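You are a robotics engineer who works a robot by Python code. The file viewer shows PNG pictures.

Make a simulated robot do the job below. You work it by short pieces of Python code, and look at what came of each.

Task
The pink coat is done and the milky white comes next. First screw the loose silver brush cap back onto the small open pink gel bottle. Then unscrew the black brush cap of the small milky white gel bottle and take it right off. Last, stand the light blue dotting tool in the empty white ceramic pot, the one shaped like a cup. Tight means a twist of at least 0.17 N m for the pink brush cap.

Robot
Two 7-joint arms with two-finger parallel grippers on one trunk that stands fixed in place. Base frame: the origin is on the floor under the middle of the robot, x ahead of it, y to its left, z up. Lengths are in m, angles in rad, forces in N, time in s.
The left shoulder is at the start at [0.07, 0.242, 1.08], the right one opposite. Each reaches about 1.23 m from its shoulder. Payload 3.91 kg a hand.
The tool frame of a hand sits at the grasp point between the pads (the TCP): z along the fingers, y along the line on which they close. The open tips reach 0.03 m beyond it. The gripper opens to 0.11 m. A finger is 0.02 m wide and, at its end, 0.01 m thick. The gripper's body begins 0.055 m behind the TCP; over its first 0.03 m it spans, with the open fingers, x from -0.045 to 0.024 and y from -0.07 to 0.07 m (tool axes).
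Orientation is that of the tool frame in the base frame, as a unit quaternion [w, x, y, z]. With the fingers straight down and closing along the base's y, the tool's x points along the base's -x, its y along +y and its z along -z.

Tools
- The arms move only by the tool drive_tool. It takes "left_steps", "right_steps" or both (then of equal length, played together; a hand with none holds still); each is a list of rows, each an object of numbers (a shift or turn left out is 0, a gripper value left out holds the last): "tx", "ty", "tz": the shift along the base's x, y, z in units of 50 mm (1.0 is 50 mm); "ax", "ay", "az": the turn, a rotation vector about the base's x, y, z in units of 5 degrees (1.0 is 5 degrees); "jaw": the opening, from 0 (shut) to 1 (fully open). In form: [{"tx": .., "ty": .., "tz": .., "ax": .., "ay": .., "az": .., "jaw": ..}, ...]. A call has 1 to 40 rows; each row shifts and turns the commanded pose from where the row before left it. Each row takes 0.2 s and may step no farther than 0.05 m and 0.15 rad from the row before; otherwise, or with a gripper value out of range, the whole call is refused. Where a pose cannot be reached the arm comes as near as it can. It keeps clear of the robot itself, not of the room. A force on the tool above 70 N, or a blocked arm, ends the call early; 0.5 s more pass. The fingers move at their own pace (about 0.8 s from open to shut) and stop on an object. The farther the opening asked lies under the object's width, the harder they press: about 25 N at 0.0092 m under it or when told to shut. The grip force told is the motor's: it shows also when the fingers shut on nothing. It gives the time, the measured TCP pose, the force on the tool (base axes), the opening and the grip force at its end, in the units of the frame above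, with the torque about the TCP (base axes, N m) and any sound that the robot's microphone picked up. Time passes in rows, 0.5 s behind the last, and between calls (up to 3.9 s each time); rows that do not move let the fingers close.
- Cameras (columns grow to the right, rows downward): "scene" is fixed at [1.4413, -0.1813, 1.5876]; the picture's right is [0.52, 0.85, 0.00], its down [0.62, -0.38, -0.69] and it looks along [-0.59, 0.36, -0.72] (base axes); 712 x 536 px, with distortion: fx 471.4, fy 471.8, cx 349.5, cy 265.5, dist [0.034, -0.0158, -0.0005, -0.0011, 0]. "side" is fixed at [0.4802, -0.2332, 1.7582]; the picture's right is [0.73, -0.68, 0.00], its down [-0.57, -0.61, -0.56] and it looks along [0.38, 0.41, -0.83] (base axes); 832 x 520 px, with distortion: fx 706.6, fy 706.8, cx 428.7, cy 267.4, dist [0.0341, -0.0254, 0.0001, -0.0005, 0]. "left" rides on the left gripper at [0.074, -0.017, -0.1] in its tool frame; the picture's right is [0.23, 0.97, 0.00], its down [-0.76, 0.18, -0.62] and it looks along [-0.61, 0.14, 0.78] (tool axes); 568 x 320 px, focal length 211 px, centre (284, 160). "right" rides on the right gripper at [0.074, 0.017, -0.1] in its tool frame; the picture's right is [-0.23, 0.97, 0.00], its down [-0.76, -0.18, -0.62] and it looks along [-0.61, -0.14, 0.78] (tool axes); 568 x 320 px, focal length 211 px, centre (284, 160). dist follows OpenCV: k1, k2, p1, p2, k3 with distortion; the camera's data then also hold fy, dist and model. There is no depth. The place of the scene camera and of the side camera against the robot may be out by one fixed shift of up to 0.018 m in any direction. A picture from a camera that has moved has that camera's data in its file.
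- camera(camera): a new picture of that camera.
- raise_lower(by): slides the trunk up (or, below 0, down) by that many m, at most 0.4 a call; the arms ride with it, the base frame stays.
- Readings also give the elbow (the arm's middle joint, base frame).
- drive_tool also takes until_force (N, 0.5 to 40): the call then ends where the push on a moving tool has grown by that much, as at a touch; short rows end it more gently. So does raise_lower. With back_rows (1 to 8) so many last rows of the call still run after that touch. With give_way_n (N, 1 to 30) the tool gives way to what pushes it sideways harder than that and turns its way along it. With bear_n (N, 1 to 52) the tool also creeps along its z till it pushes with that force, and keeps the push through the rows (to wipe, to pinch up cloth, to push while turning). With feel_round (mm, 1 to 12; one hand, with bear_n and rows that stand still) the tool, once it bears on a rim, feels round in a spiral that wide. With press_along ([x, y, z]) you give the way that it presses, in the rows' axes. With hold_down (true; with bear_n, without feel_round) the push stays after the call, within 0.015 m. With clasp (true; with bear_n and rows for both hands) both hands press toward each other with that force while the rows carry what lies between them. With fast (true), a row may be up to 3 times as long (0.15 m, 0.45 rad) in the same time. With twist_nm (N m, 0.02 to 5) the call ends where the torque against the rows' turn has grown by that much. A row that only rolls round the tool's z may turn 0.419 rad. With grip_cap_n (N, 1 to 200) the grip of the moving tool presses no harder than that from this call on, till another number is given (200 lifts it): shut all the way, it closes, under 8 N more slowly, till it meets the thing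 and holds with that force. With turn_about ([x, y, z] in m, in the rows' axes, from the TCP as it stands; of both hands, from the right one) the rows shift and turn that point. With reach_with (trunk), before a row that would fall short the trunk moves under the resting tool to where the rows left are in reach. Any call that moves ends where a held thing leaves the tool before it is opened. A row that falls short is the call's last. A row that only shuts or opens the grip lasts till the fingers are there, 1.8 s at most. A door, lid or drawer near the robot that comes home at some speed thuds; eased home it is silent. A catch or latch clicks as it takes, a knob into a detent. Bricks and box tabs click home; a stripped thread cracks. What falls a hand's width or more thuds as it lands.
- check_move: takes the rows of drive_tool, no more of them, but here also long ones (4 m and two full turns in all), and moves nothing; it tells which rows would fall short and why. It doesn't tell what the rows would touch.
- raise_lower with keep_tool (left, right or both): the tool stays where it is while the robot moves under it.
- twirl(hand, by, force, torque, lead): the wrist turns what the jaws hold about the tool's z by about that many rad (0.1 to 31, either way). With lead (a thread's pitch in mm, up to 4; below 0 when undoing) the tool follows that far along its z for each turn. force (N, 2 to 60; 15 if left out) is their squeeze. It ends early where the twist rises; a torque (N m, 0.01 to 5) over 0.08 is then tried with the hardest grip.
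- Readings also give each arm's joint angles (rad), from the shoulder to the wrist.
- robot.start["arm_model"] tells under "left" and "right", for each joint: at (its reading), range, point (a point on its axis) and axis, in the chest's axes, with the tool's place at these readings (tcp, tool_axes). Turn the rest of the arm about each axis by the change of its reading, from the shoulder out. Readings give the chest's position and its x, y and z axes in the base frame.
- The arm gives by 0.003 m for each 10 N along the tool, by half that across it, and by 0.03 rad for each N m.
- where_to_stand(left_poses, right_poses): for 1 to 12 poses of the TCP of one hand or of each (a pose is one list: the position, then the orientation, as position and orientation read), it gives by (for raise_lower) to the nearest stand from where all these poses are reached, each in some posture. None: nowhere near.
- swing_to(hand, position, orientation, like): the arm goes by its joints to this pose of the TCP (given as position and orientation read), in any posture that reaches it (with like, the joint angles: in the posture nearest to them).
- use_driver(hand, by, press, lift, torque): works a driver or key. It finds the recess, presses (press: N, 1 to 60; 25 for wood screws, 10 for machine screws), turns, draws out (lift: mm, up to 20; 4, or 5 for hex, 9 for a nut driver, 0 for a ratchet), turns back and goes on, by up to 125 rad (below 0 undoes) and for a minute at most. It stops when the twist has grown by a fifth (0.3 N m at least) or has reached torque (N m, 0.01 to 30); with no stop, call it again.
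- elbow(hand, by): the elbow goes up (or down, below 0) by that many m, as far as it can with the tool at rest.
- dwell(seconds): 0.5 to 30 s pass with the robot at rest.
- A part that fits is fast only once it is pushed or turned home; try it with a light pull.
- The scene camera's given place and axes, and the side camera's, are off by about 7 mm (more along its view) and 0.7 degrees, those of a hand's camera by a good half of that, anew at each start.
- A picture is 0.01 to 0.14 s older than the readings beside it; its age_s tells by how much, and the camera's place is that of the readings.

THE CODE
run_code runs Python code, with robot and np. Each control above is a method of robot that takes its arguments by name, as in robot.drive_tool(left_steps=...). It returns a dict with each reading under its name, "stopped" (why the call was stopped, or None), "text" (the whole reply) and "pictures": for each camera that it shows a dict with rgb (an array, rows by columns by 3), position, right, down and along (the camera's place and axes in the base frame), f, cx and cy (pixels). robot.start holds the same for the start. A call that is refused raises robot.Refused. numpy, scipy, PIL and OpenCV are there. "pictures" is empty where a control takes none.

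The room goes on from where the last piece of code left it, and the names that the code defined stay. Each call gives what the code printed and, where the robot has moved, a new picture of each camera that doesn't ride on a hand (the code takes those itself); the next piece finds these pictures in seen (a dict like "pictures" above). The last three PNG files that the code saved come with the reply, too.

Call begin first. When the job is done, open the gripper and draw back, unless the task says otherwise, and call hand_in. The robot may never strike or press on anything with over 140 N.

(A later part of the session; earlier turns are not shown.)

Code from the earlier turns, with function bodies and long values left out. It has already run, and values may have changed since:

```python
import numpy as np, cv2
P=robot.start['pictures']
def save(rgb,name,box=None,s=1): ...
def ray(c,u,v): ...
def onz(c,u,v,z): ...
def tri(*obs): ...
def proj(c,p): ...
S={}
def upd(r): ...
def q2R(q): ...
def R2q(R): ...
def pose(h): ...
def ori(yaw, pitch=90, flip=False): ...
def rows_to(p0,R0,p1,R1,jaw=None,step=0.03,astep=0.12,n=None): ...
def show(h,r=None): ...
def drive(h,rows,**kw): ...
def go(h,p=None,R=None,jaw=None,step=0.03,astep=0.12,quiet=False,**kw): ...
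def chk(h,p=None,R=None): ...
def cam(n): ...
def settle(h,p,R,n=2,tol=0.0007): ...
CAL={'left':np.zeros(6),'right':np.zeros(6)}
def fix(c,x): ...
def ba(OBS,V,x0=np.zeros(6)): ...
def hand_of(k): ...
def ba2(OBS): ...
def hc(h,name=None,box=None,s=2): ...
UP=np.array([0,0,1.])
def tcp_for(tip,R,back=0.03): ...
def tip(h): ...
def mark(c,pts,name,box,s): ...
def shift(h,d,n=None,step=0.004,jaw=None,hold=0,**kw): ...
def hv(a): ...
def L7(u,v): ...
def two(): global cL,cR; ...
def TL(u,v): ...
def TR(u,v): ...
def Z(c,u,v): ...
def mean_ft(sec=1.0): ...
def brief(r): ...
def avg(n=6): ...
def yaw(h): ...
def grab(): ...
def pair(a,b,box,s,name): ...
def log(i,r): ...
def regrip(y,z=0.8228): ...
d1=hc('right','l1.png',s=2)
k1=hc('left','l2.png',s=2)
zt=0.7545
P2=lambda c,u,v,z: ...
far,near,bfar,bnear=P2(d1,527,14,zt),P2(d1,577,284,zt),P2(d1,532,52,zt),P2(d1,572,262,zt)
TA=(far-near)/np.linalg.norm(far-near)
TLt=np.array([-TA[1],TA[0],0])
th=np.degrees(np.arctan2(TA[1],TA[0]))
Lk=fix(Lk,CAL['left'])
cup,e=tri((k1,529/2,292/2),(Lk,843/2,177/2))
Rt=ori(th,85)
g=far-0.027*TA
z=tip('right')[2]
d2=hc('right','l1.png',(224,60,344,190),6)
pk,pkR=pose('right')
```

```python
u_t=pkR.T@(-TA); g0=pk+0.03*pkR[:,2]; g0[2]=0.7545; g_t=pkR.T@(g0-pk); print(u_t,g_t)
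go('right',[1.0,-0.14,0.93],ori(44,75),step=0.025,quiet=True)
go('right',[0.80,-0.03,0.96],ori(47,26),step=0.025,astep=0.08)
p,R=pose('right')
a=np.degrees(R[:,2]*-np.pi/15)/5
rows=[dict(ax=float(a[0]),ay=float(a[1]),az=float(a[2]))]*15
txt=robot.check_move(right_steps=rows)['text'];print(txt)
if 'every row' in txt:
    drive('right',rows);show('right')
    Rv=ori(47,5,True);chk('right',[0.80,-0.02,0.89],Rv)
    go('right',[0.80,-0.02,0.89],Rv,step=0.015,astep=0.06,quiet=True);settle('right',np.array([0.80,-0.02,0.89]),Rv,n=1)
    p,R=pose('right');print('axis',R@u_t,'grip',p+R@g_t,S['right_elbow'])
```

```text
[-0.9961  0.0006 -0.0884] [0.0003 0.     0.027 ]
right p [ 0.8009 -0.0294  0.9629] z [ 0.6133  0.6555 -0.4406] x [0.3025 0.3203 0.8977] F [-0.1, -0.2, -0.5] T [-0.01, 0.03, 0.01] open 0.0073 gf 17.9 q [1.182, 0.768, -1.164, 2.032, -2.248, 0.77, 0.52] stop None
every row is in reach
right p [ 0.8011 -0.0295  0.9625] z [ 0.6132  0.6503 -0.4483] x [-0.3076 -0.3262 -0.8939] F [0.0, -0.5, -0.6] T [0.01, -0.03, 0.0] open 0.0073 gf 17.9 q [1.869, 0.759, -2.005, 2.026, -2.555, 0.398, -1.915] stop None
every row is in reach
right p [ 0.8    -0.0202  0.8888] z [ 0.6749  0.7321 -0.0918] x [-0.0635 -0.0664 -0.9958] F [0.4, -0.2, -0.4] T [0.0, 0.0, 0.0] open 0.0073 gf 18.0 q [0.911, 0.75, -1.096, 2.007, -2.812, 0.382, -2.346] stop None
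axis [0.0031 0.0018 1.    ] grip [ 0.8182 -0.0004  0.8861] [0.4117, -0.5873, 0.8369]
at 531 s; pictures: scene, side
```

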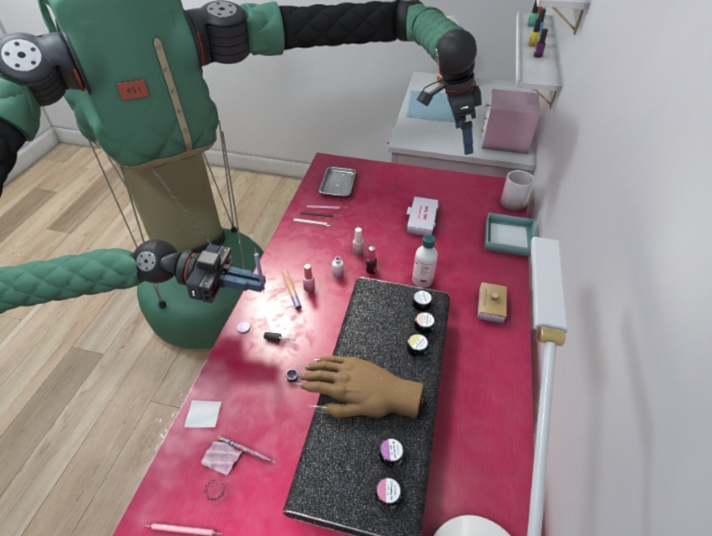

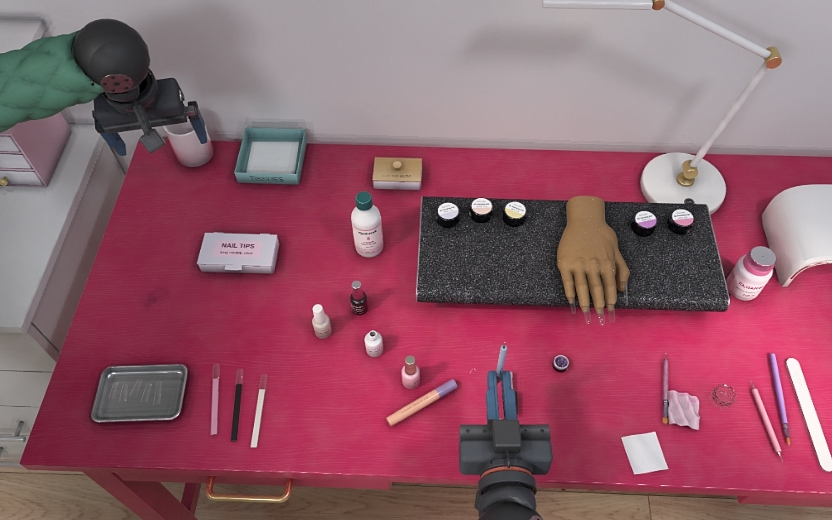

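```python
p,R=pose('right');G=p+R@g_t;U=R@u_t
X=G+0.071*U
Rk=ori(-25,40)
go('left',[0.68,0.45,1.03],ori(150,90),step=0.03,quiet=True)
go('left',[0.70,0.25,1.03],ori(40,85),step=0.03,quiet=True)
pre=X-0.018*Rk[:,2]-0.05*Rk[:,2]
chk('left',pre+[-0.02,0.02,0.02],Rk)
go('left',pre+[-0.02,0.02,0.02],Rk,step=0.025,astep=0.1,jaw=0.35,quiet=True)
go('left',pre,Rk,step=0.015,quiet=True);settle('left',pre,Rk);upd(robot.dwell(seconds=0.5));show('right');print(S['left_elbow'])
p,R=pose('right');G=p+R@g_t;U=R@u_t;X=G+0.071*U
cL=hc('left');mark(cL,[G,X,G+0.0965*U,G+0.083*U],'l1.png',(204,20,364,200),6)
```

```text
every row is in reach
left p [0.7719 0.0214 1.0016] z [ 0.6922 -0.3288 -0.6425] x [ 0.5845 -0.2669  0.7663] F [0.2, 0.1, 0.0] T [0.01, -0.02, 0.01] open 0.0386 gf 0.1 q [1.518, 0.705, -1.414, 2.1, 0.857, -1.201, -2.084] stop None
right p [ 0.8003 -0.022   0.8896] z [ 0.6727  0.7343 -0.0905] x [-0.0621 -0.0659 -0.9959] F [-0.2, 0.6, -0.4] T [0.03, -0.02, 0.02] open 0.0073 gf 18.3 q [0.899, 0.744, -1.084, 2.007, -2.808, 0.386, -2.363] stop None
[0.5076, 0.5651, 1.0664]
at 545 s; pictures: scene, side, l1.png
```

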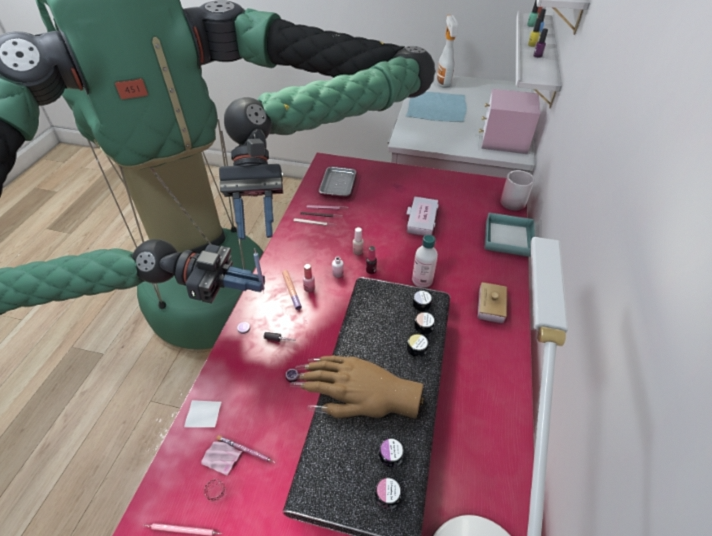

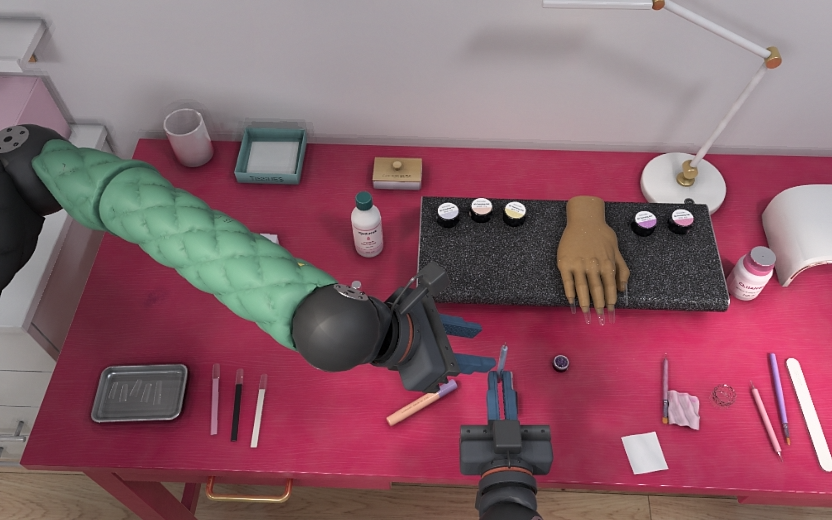

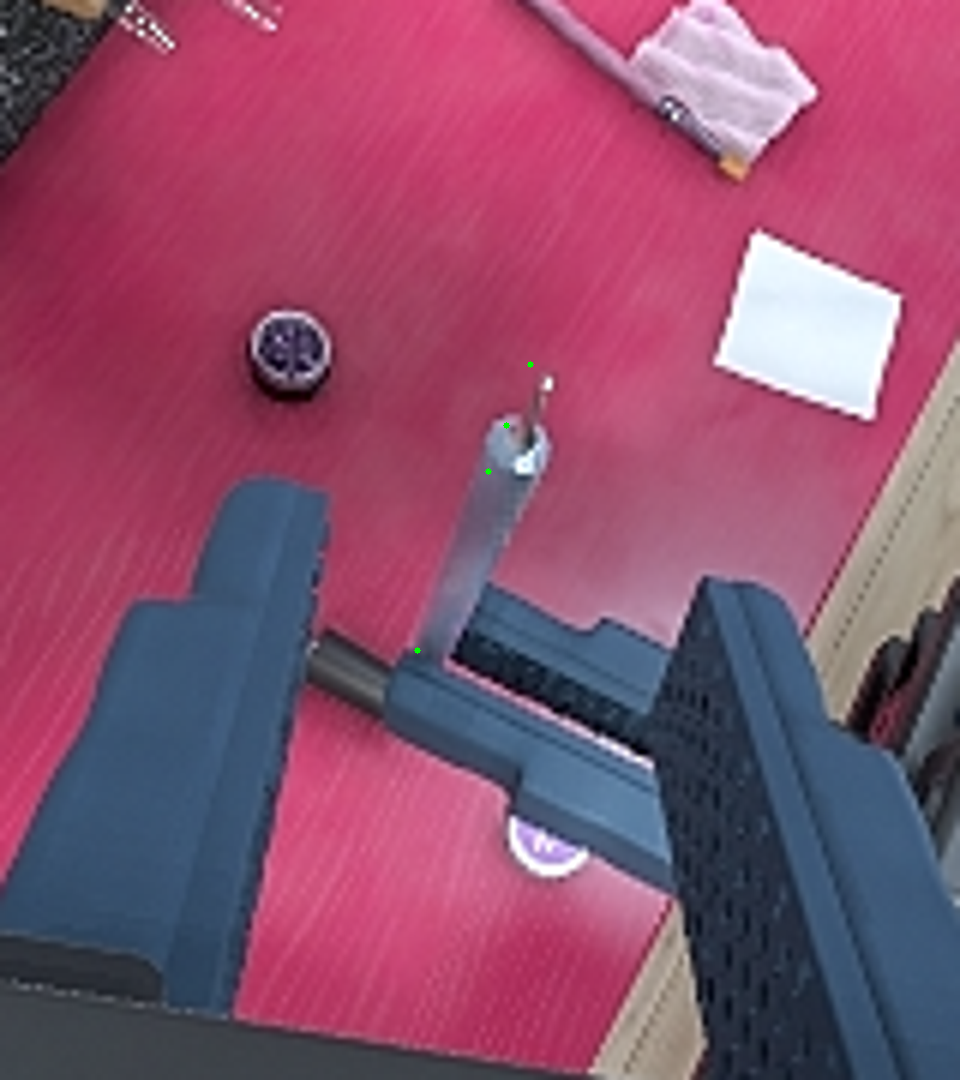

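```python
qt=onz(cL,204+518/6,20+446/6,(G+0.083*U)[2]);off=qt-(G+0.083*U);print(off)
X2=X+off
p,R=pose('left');shift('left',X2-0.018*R[:,2]-p,step=0.005,until_force=3);show('left')
p,R=pose('left');print('in tool',R.T@(X2-p))
lat=(X2-p)@R[:,1]
if abs(lat)>0.0008: shift('left',lat*R[:,1],hold=1)
drive('left',[{'jaw':0.0}]+[{'tx':0}]*3,grip_cap_n=7)
drive('left',[{'jaw':0.0}]+[{'tx':0}]*2,grip_cap_n=16);show('left');show('right')
p,R=pose('left');low_t=R.T@(G+off-0.028*U-p);up_t=R.T@U;print(low_t,up_t)
cL=hc('left','l1.png',(224,60,344,190),6)
if 0.006<S['left_opening']<0.01:
    drive('right',[{'jaw':0.1},{'jaw':0.2},{'jaw':0.35},{'tx':0},{'tx':0}])
    shift('right',-0.05*hv(47),step=0.01,hold=1);show('left')
    cL=hc('left','l2.png',(224,60,344,210),6);cR=hc('right','l3.png',(204,60,364,220),5)
```

```text
[-0.0029 -0.0006  0.    ]
left p [0.8027 0.0021 0.9676] z [ 0.6922 -0.3288 -0.6425] x [ 0.5845 -0.2669  0.7663] F [-0.1, -0.5, -0.3] T [0.02, 0.01, -0.02] open 0.0386 gf 0.0 q [1.482, 0.656, -1.438, 2.021, 0.806, -1.159, -2.094] stop None
in tool [ 0.0014 -0.0012  0.0168]
left p [0.8042 0.0042 0.9683] z [ 0.6928 -0.3261 -0.6432] x [ 0.5837 -0.2703  0.7657] F [-1.0, 0.2, 0.7] T [0.15, -0.07, 0.0] open 0.0079 gf 14.7 q [1.484, 0.658, -1.438, 2.019, 0.81, -1.159, -2.1] stop None
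right p [ 0.8003 -0.0223  0.8898] z [ 0.6757  0.731  -0.095 ] x [-0.0655 -0.0688 -0.9955] F [0.2, 0.3, 0.8] T [-0.08, 0.14, -0.01] open 0.0073 gf 18.3 q [0.902, 0.745, -1.087, 2.009, -2.805, 0.389, -2.363] stop None
[-0.0753  0.0012  0.0805] [ 0.7665  0.0013 -0.6423]
left p [0.8045 0.004  0.9684] z [ 0.6916 -0.3259 -0.6446] x [ 0.587  -0.2664  0.7645] F [-0.4, 0.3, 1.1] T [-0.01, 0.02, 0.0] open 0.0078 gf 14.8 q [1.48, 0.658, -1.438, 2.018, 0.81, -1.155, -2.098] stop None
at 556 s; pictures: scene, side, l1.png, l2.png, l3.png
```

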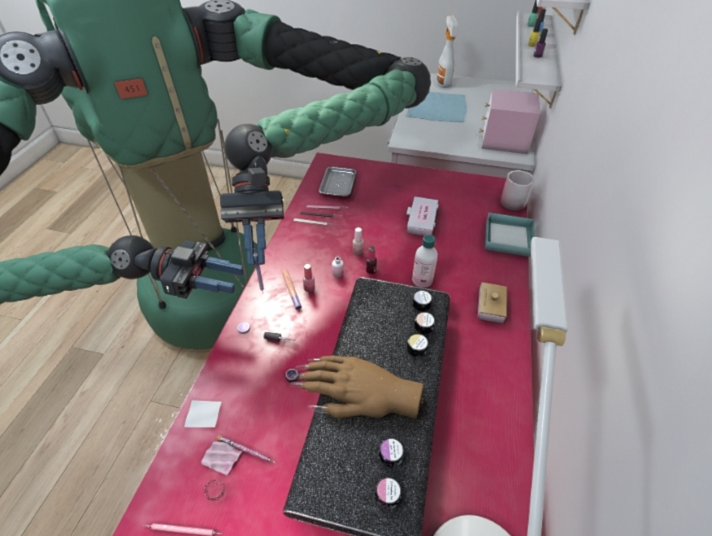

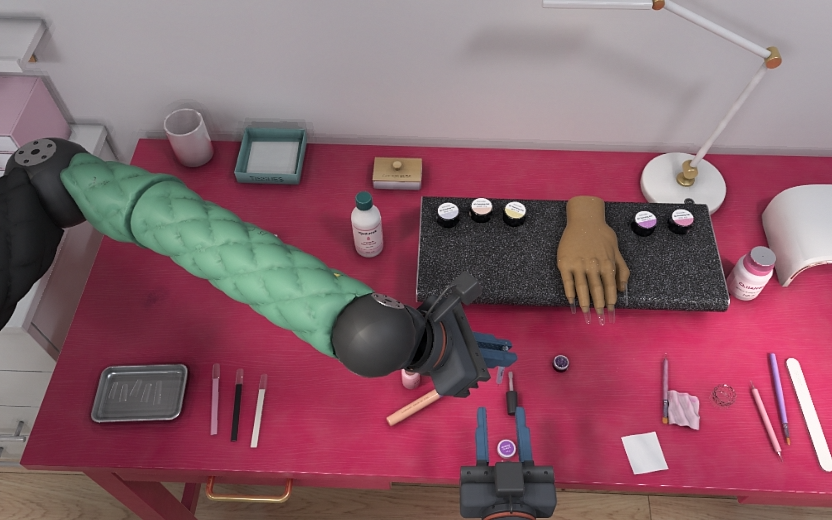

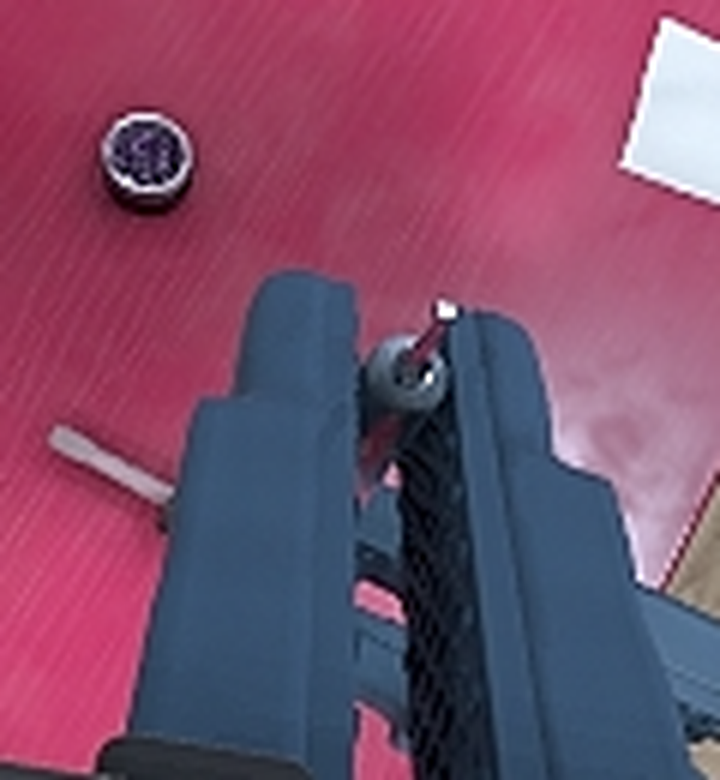

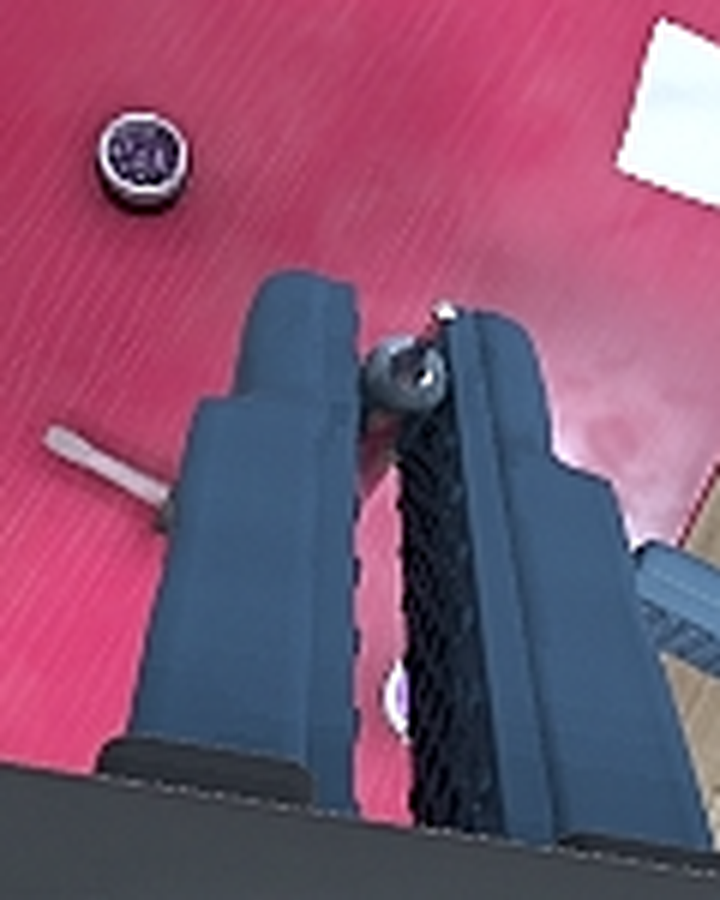

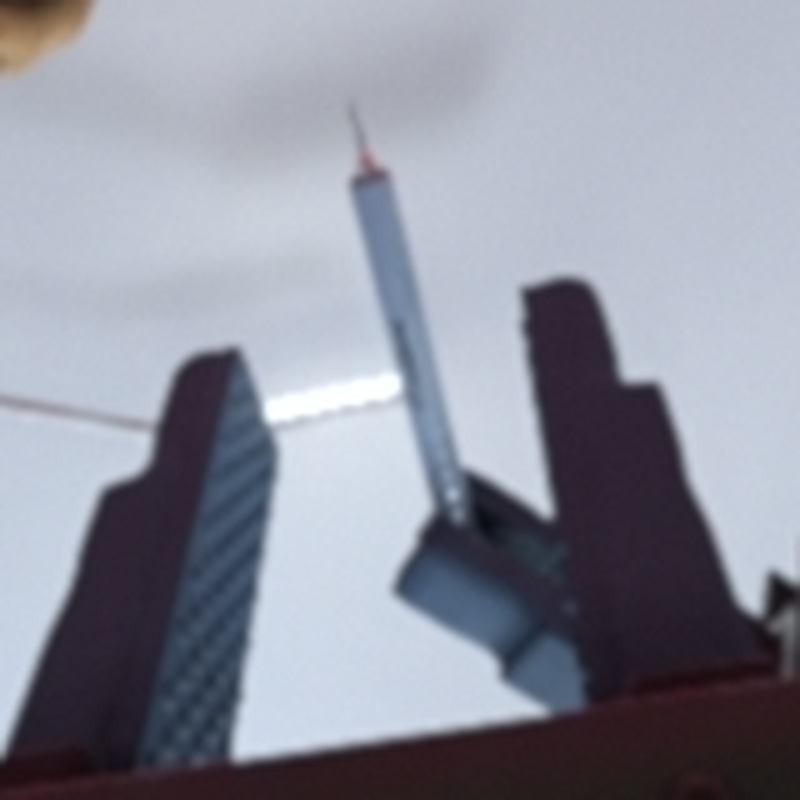

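```python
shift('left',[0,0,0.065],step=0.02)
p,R=pose('right')
go('right',[0.66,-0.22,0.98],ori(40,20,True),step=0.025,quiet=True)
go('left',[0.70,0.36,1.035],ori(20,40),step=0.025,quiet=True)
Rc=ori(45,40)
chk('left',[0.72,0.68,1.0],Rc)
go('left',[0.70,0.62,1.02],Rc,step=0.025);upd(robot.dwell(seconds=0.5));print(S['left_elbow'])
k2=hc('left','l1.png',s=2)
go('left',[0.76,0.665,0.985],Rc,step=0.015);upd(robot.dwell(seconds=0.5));print(S['left_elbow'])
k3=hc('left','l2.png',s=2)
```

```text
every row is in reach
left p [0.6969 0.6166 1.021 ] z [ 0.545   0.5454 -0.6368] x [0.4493 0.4512 0.771 ] F [-0.1, -0.2, -0.5] T [0.0, 0.0, 0.0] open 0.0078 gf 14.7 q [1.445, 1.463, -1.323, 2.094, 0.749, -1.524, -1.751] stop None
[0.1679, 0.7775, 1.0878]
left p [0.7592 0.6676 0.9827] z [ 0.5412  0.5384 -0.646 ] x [0.4563 0.4573 0.7633] F [-0.6, -0.5, -0.7] T [-0.05, 0.01, -0.05] open 0.0078 gf 14.3 q [1.407, 1.405, -1.33, 1.909, 0.728, -1.403, -1.813] stop None
[0.1937, 0.77, 1.0708]
at 569 s; pictures: scene, side, l1.png, l2.png
```

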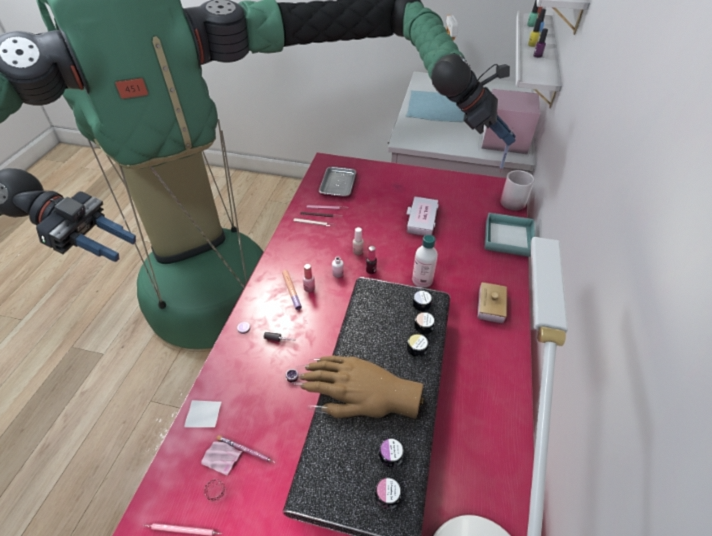

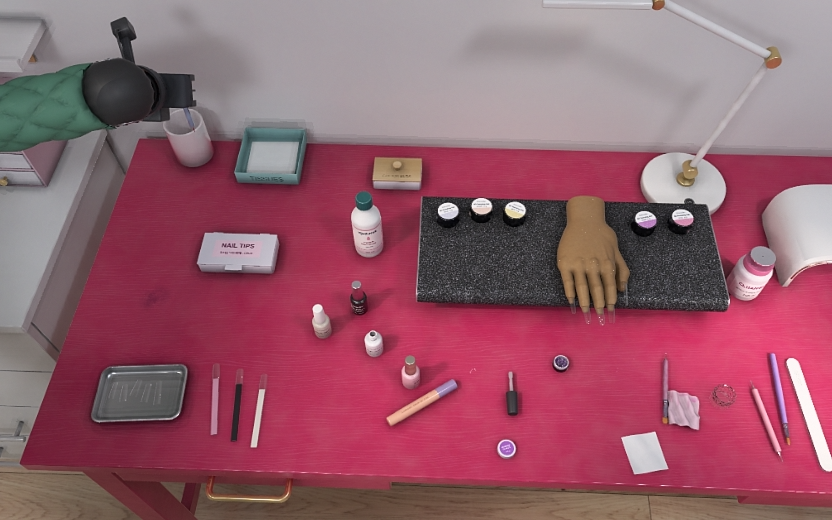

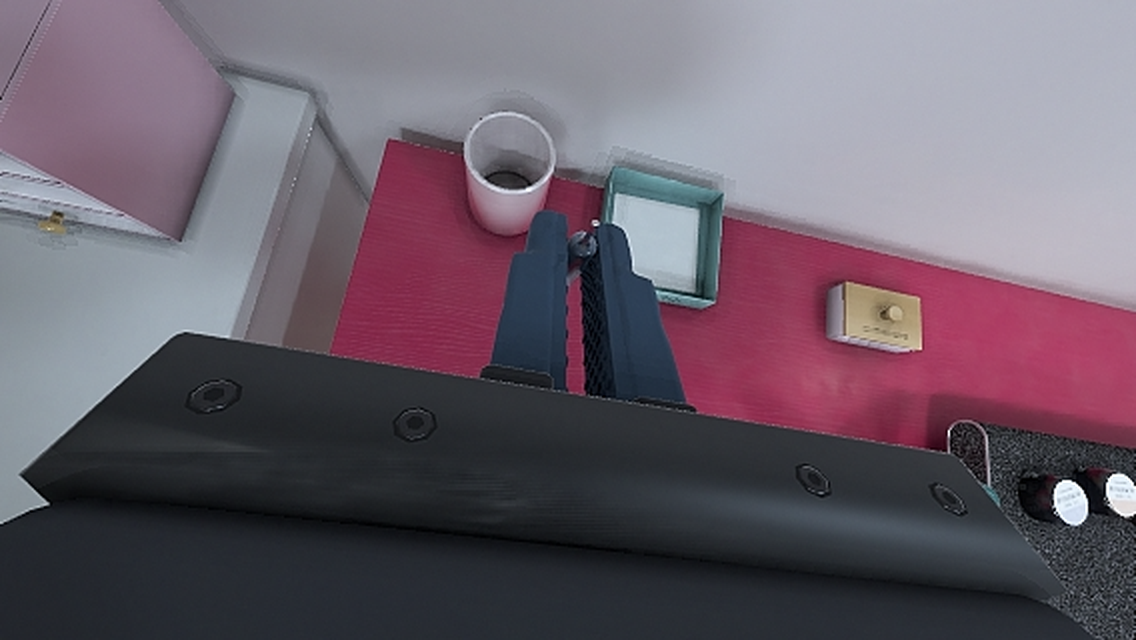

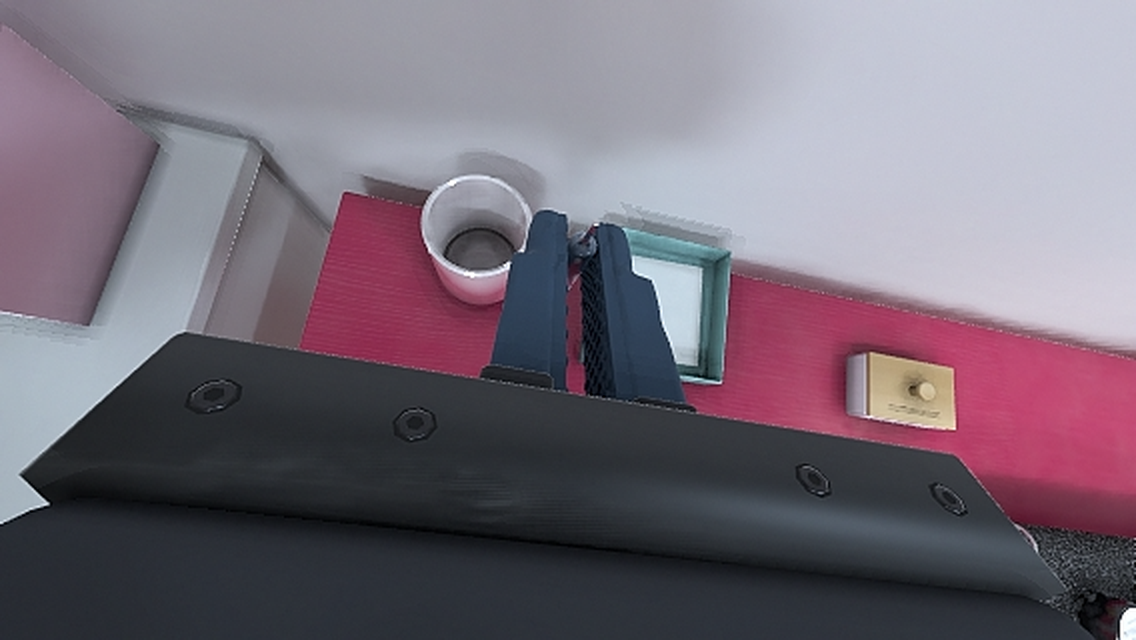

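```python
cup,e=tri((k1,529/2,292/2),(Lk,843/2,177/2),(k2,510/2,153/2),(k3,478.5/2,225.5/2));print(cup,e)
print('outer',np.linalg.norm(P2(k2,463,153,cup[2])-P2(k2,557,153,cup[2])),'inner',np.linalg.norm(P2(k2,468,153,cup[2])-P2(k2,552,153,cup[2])))
print('floor back edge',P2(k3,481,228,0.757),P2(k3,446,252,0.757))
print('table back',P2(k3,343,192,0.75),P2(k3,800,284,0.75))
def low():
    p,R=pose('left');return p+R@low_t
Rc=ori(45,28)
tgt=np.array([cup[0],cup[1],cup[2]+0.025])-0.012*hv(45)
p,R=pose('left')
pa=tgt-Rc@low_t;print(pa)
pb=np.array([cup[0],cup[1],0.755])-Rc@low_t
print(robot.check_move(left_steps=rows_to(p,R,pa,Rc)+rows_to(pa,Rc,pb,Rc))['text'])
go('left',pa,Rc,step=0.012,astep=0.05,quiet=True);settle('left',pa,Rc,n=1);print(low(),S['left_elbow'])
k4=hc('left','l1.png',(184,60,384,220),5)
save(cam('side')['rgb'],'l2.png',(110,40,270,190),6);save(cam('scene')['rgb'],'l3.png',(440,90,580,230),6)
```

```text
[0.7828 0.756  0.8278] [0.0018, 0.0023, 0.0018, 0.0018]
outer 0.07336790779739155 inner 0.06555679015236789
floor back edge [0.7998 0.7779 0.757 ] [0.7647 0.7757 0.757 ]
table back [0.7259 0.8646 0.75  ] [1.022  0.5746 0.75  ]
[0.7482 0.7231 0.957 ]
every row is in reach
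left p [0.75   0.7227 0.9547] z [ 0.6247  0.624  -0.4694] x [0.3296 0.3342 0.883 ] F [0.3, 0.4, 0.1] T [0.04, 0.02, 0.01] open 0.0078 gf 15.4 q [1.321, 1.48, -1.365, 1.911, 0.466, -1.241, -1.703] stop None
[0.7763 0.7469 0.8504] [0.1514, 0.7801, 1.0705]
at 572 s; pictures: scene, side, l1.png, l2.png, l3.png
```

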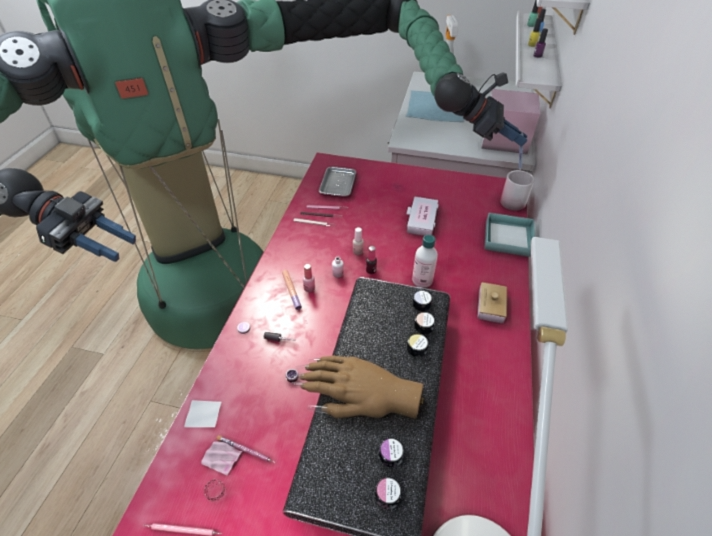

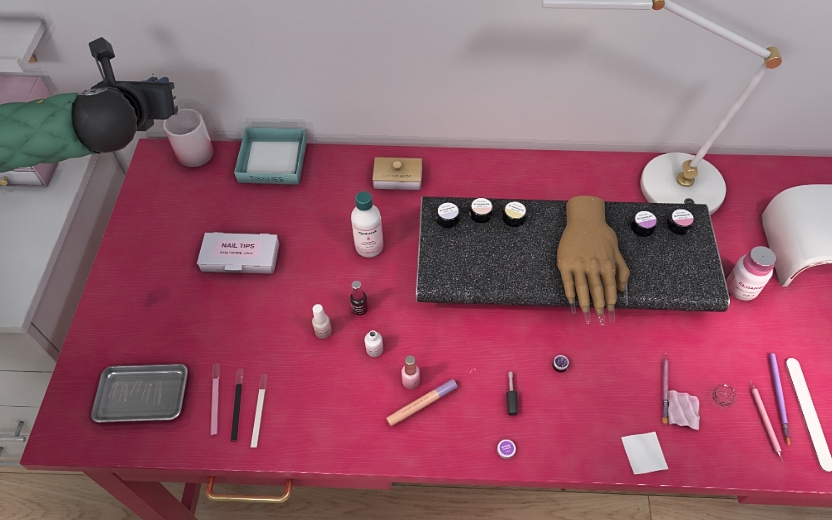

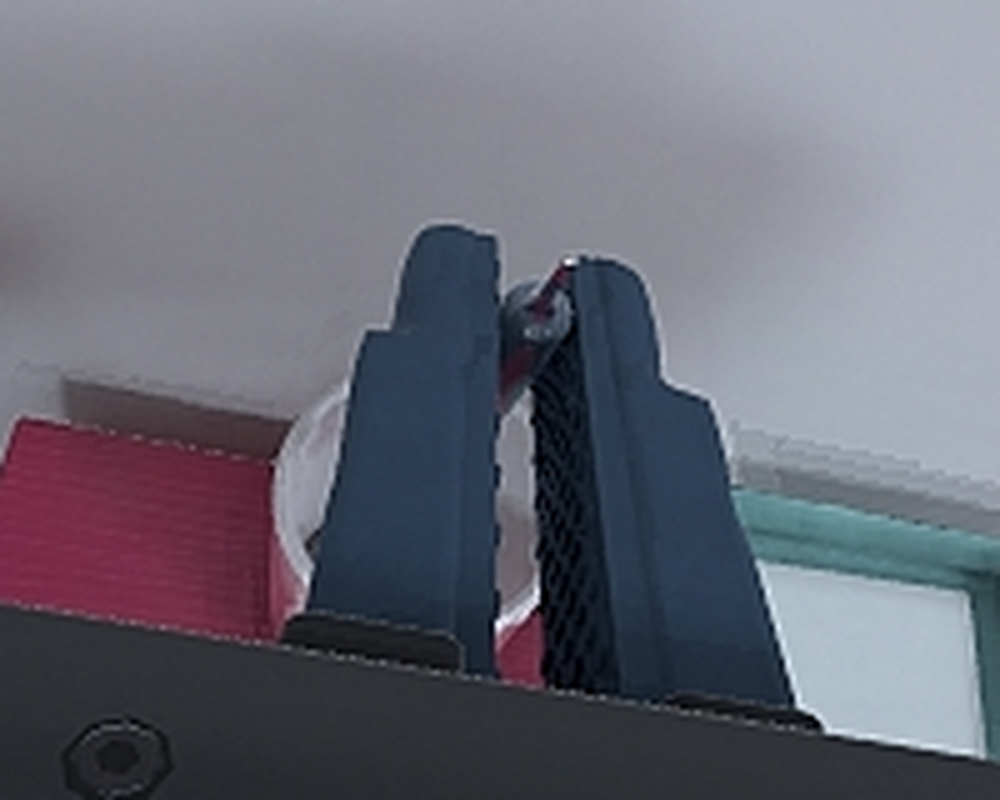

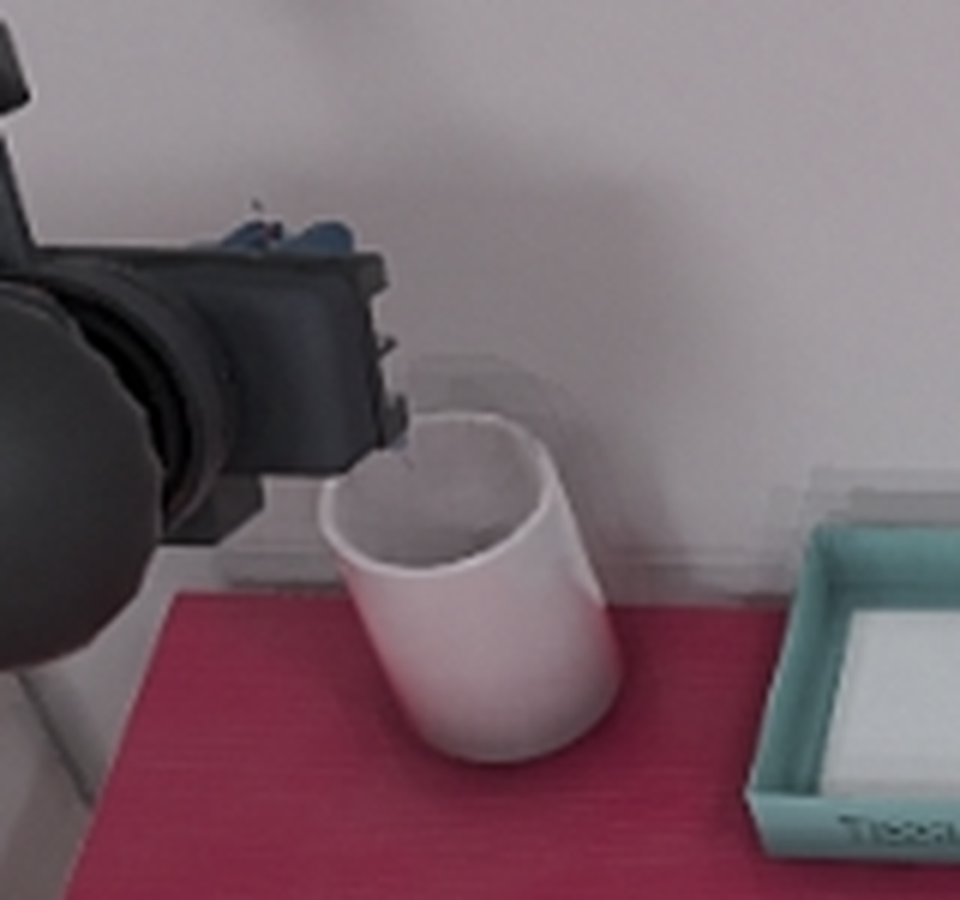

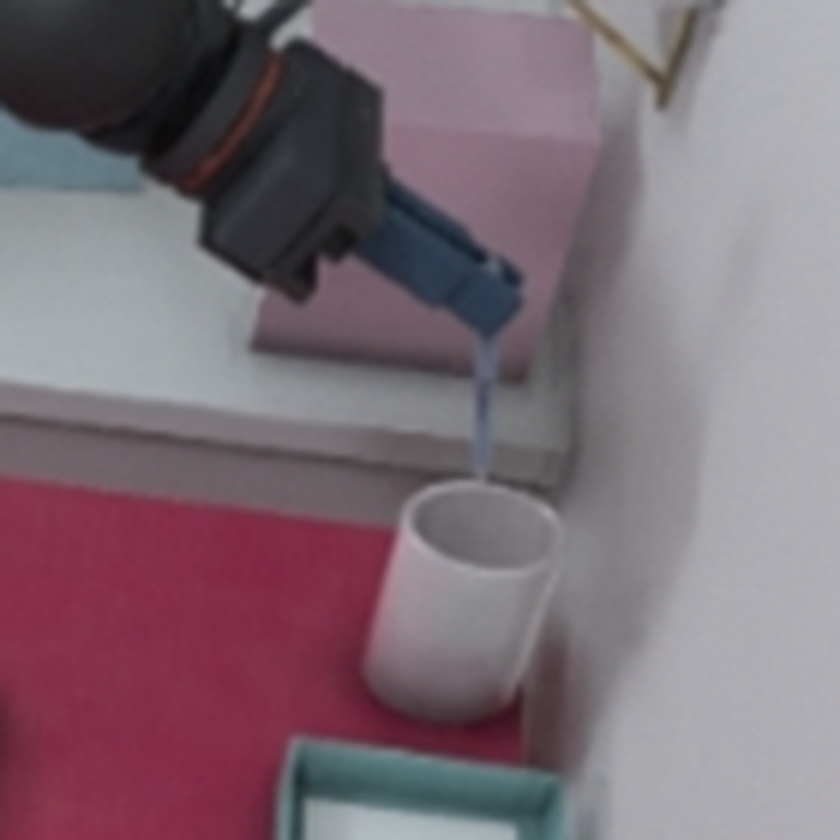

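```python
t1=np.array([cup[0],cup[1],0.775])-0.005*hv(45)
shift('left',t1-low(),step=0.005,until_force=3);show('left');print(low())
if not S['stopped']:
    shift('left',[0,0,0.750-low()[2]],step=0.0012,until_force=2.5);show('left');print(low(),(low()-cup)@hv(45),(low()-cup)@hv(135))
k4=hc('left','l1.png',(184,60,384,220),5)
save(cam('scene')['rgb'],'l3.png',(440,100,580,240),6)
```

```text
left p [0.7522 0.7261 0.8782] z [ 0.6247  0.6234 -0.4703] x [0.3307 0.3344 0.8825] F [-0.7, -0.4, -0.1] T [-0.01, 0.01, 0.0] open 0.0078 gf 14.6 q [1.223, 1.459, -1.403, 1.878, 0.37, -1.176, -1.59] stop None
[0.7784 0.7502 0.7739]
STOP stopped in row 18 (left hand): the force on the tool changed by as much as was asked; the commanded pose now lies on the row's line, as far along as the tool got
left p [0.7512 0.7276 0.8595] z [ 0.6257  0.624  -0.468 ] x [0.3284 0.3335 0.8837] F [0.5, -0.2, -0.1] T [0.05, -0.06, -0.03] open 0.0078 gf 15.0 q [1.199, 1.454, -1.412, 1.871, 0.342, -1.164, -1.559] stop stopped in row 18 (left hand): the force on the tool changed by as much as was asked; the commanded pose now lies on the row's line, as far along as the tool got
[0.7777 0.7518 0.7553] -0.006535678958182068 0.0006988285659621465
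at 580 s; pictures: scene, side, l1.png, l3.png
```

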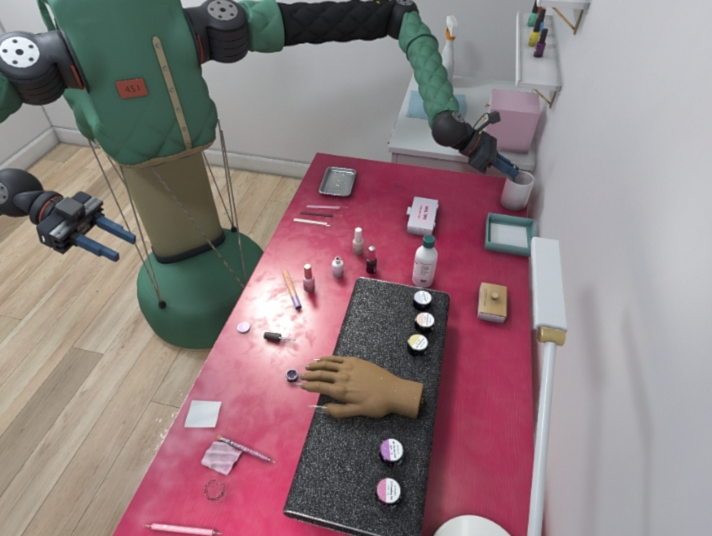

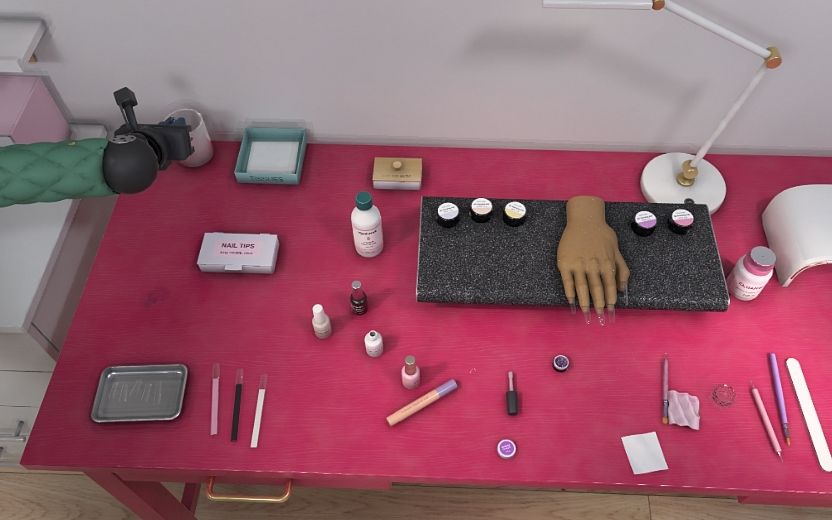

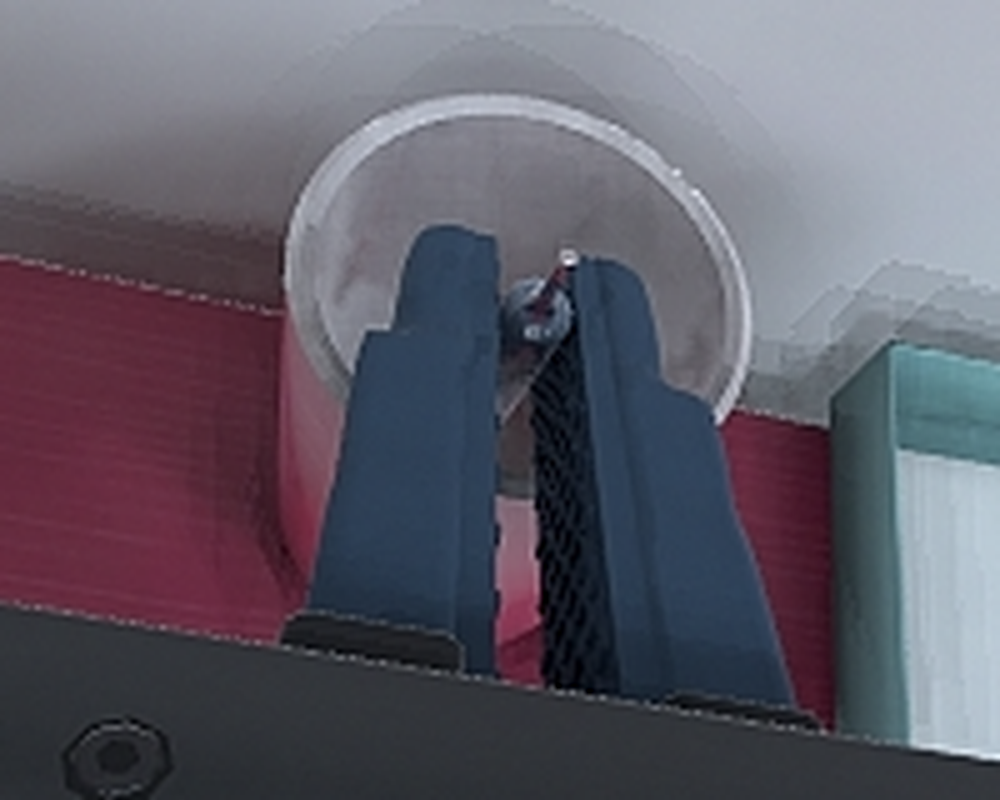

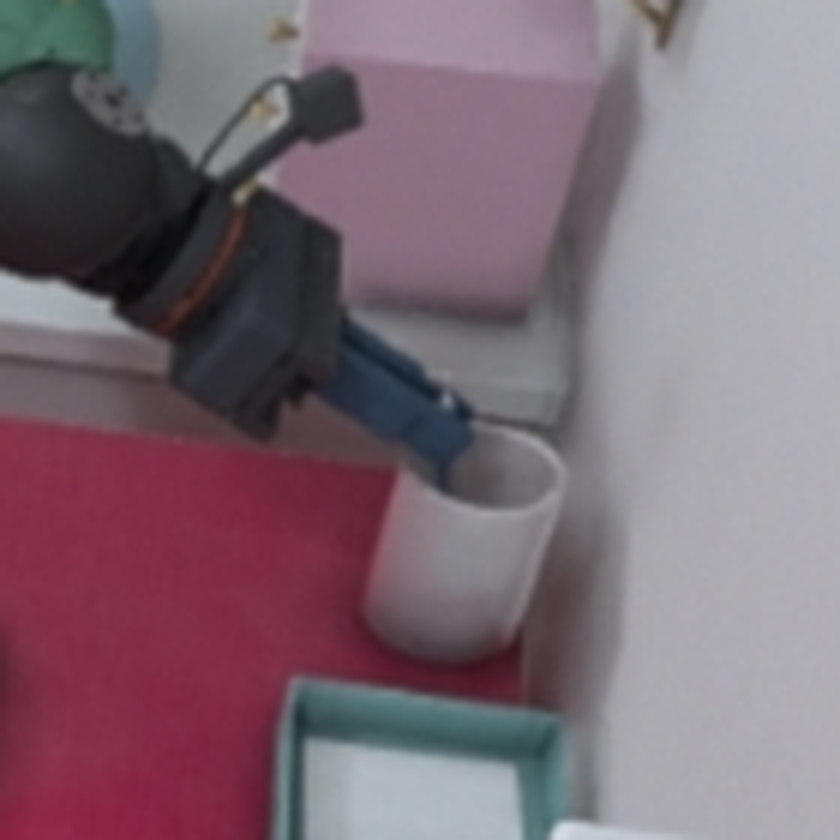

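```python
r=drive('left',[{'jaw':0.08},{'jaw':0.11},{'jaw':0.14},{'tx':0},{'tx':0},{'jaw':0.3},{'jaw':0.42},{'tx':0},{'tx':0}]);brief(r)
k4=hc('left','l1.png',(184,60,384,220),4)
shift('left',[0,0,0.05],step=0.008)
shift('left',0.03*UP-0.04*hv(45),step=0.015,jaw=1.0,hold=2);show('left')
k5=hc('left','l2.png',(184,40,384,200),5)
save(cam('scene')['rgb'],'l3.png',(460,130,570,240),7)
```

```text
time: 582.3
left_position: [0.7506, 0.7267, 0.8603]
left_orientation: [-0.196, 0.792, 0.329, 0.475]
left_force: [-0.3, 1.2, -0.9]
left_mean force: [-0.03, 0.22, 0.22]
left_torque: [-0.04, 0.0, 0.0]
left_opening: 0.0457
left_grasp_force: 0.1
right_position: [0.6612, -0.2169, 0.9802]
right_orientation: [0.539, -0.277, 0.771, 0.196]
right_force: [-0.9, -0.8, 0.2]
right_mean force: [0.05, 0.11, 0.08]
right_torque: [-0.01, -0.03, -0.01]
right_opening: 0.0384
right_grasp_force: 0.1
left joints allow a turn about the tool's z of: [1.396, -4.538]
left p [0.7246 0.6994 0.9404] z [ 0.6212  0.6263 -0.471 ] x [0.3294 0.3366 0.8821] F [0.3, 0.6, 0.0] T [-0.02, 0.02, 0.0] open 0.1101 gf 0.1 q [1.253, 1.503, -1.332, 1.991, 0.436, -1.279, -1.649] stop None
at 585 s; pictures: scene, side, l1.png, l2.png, l3.png
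```

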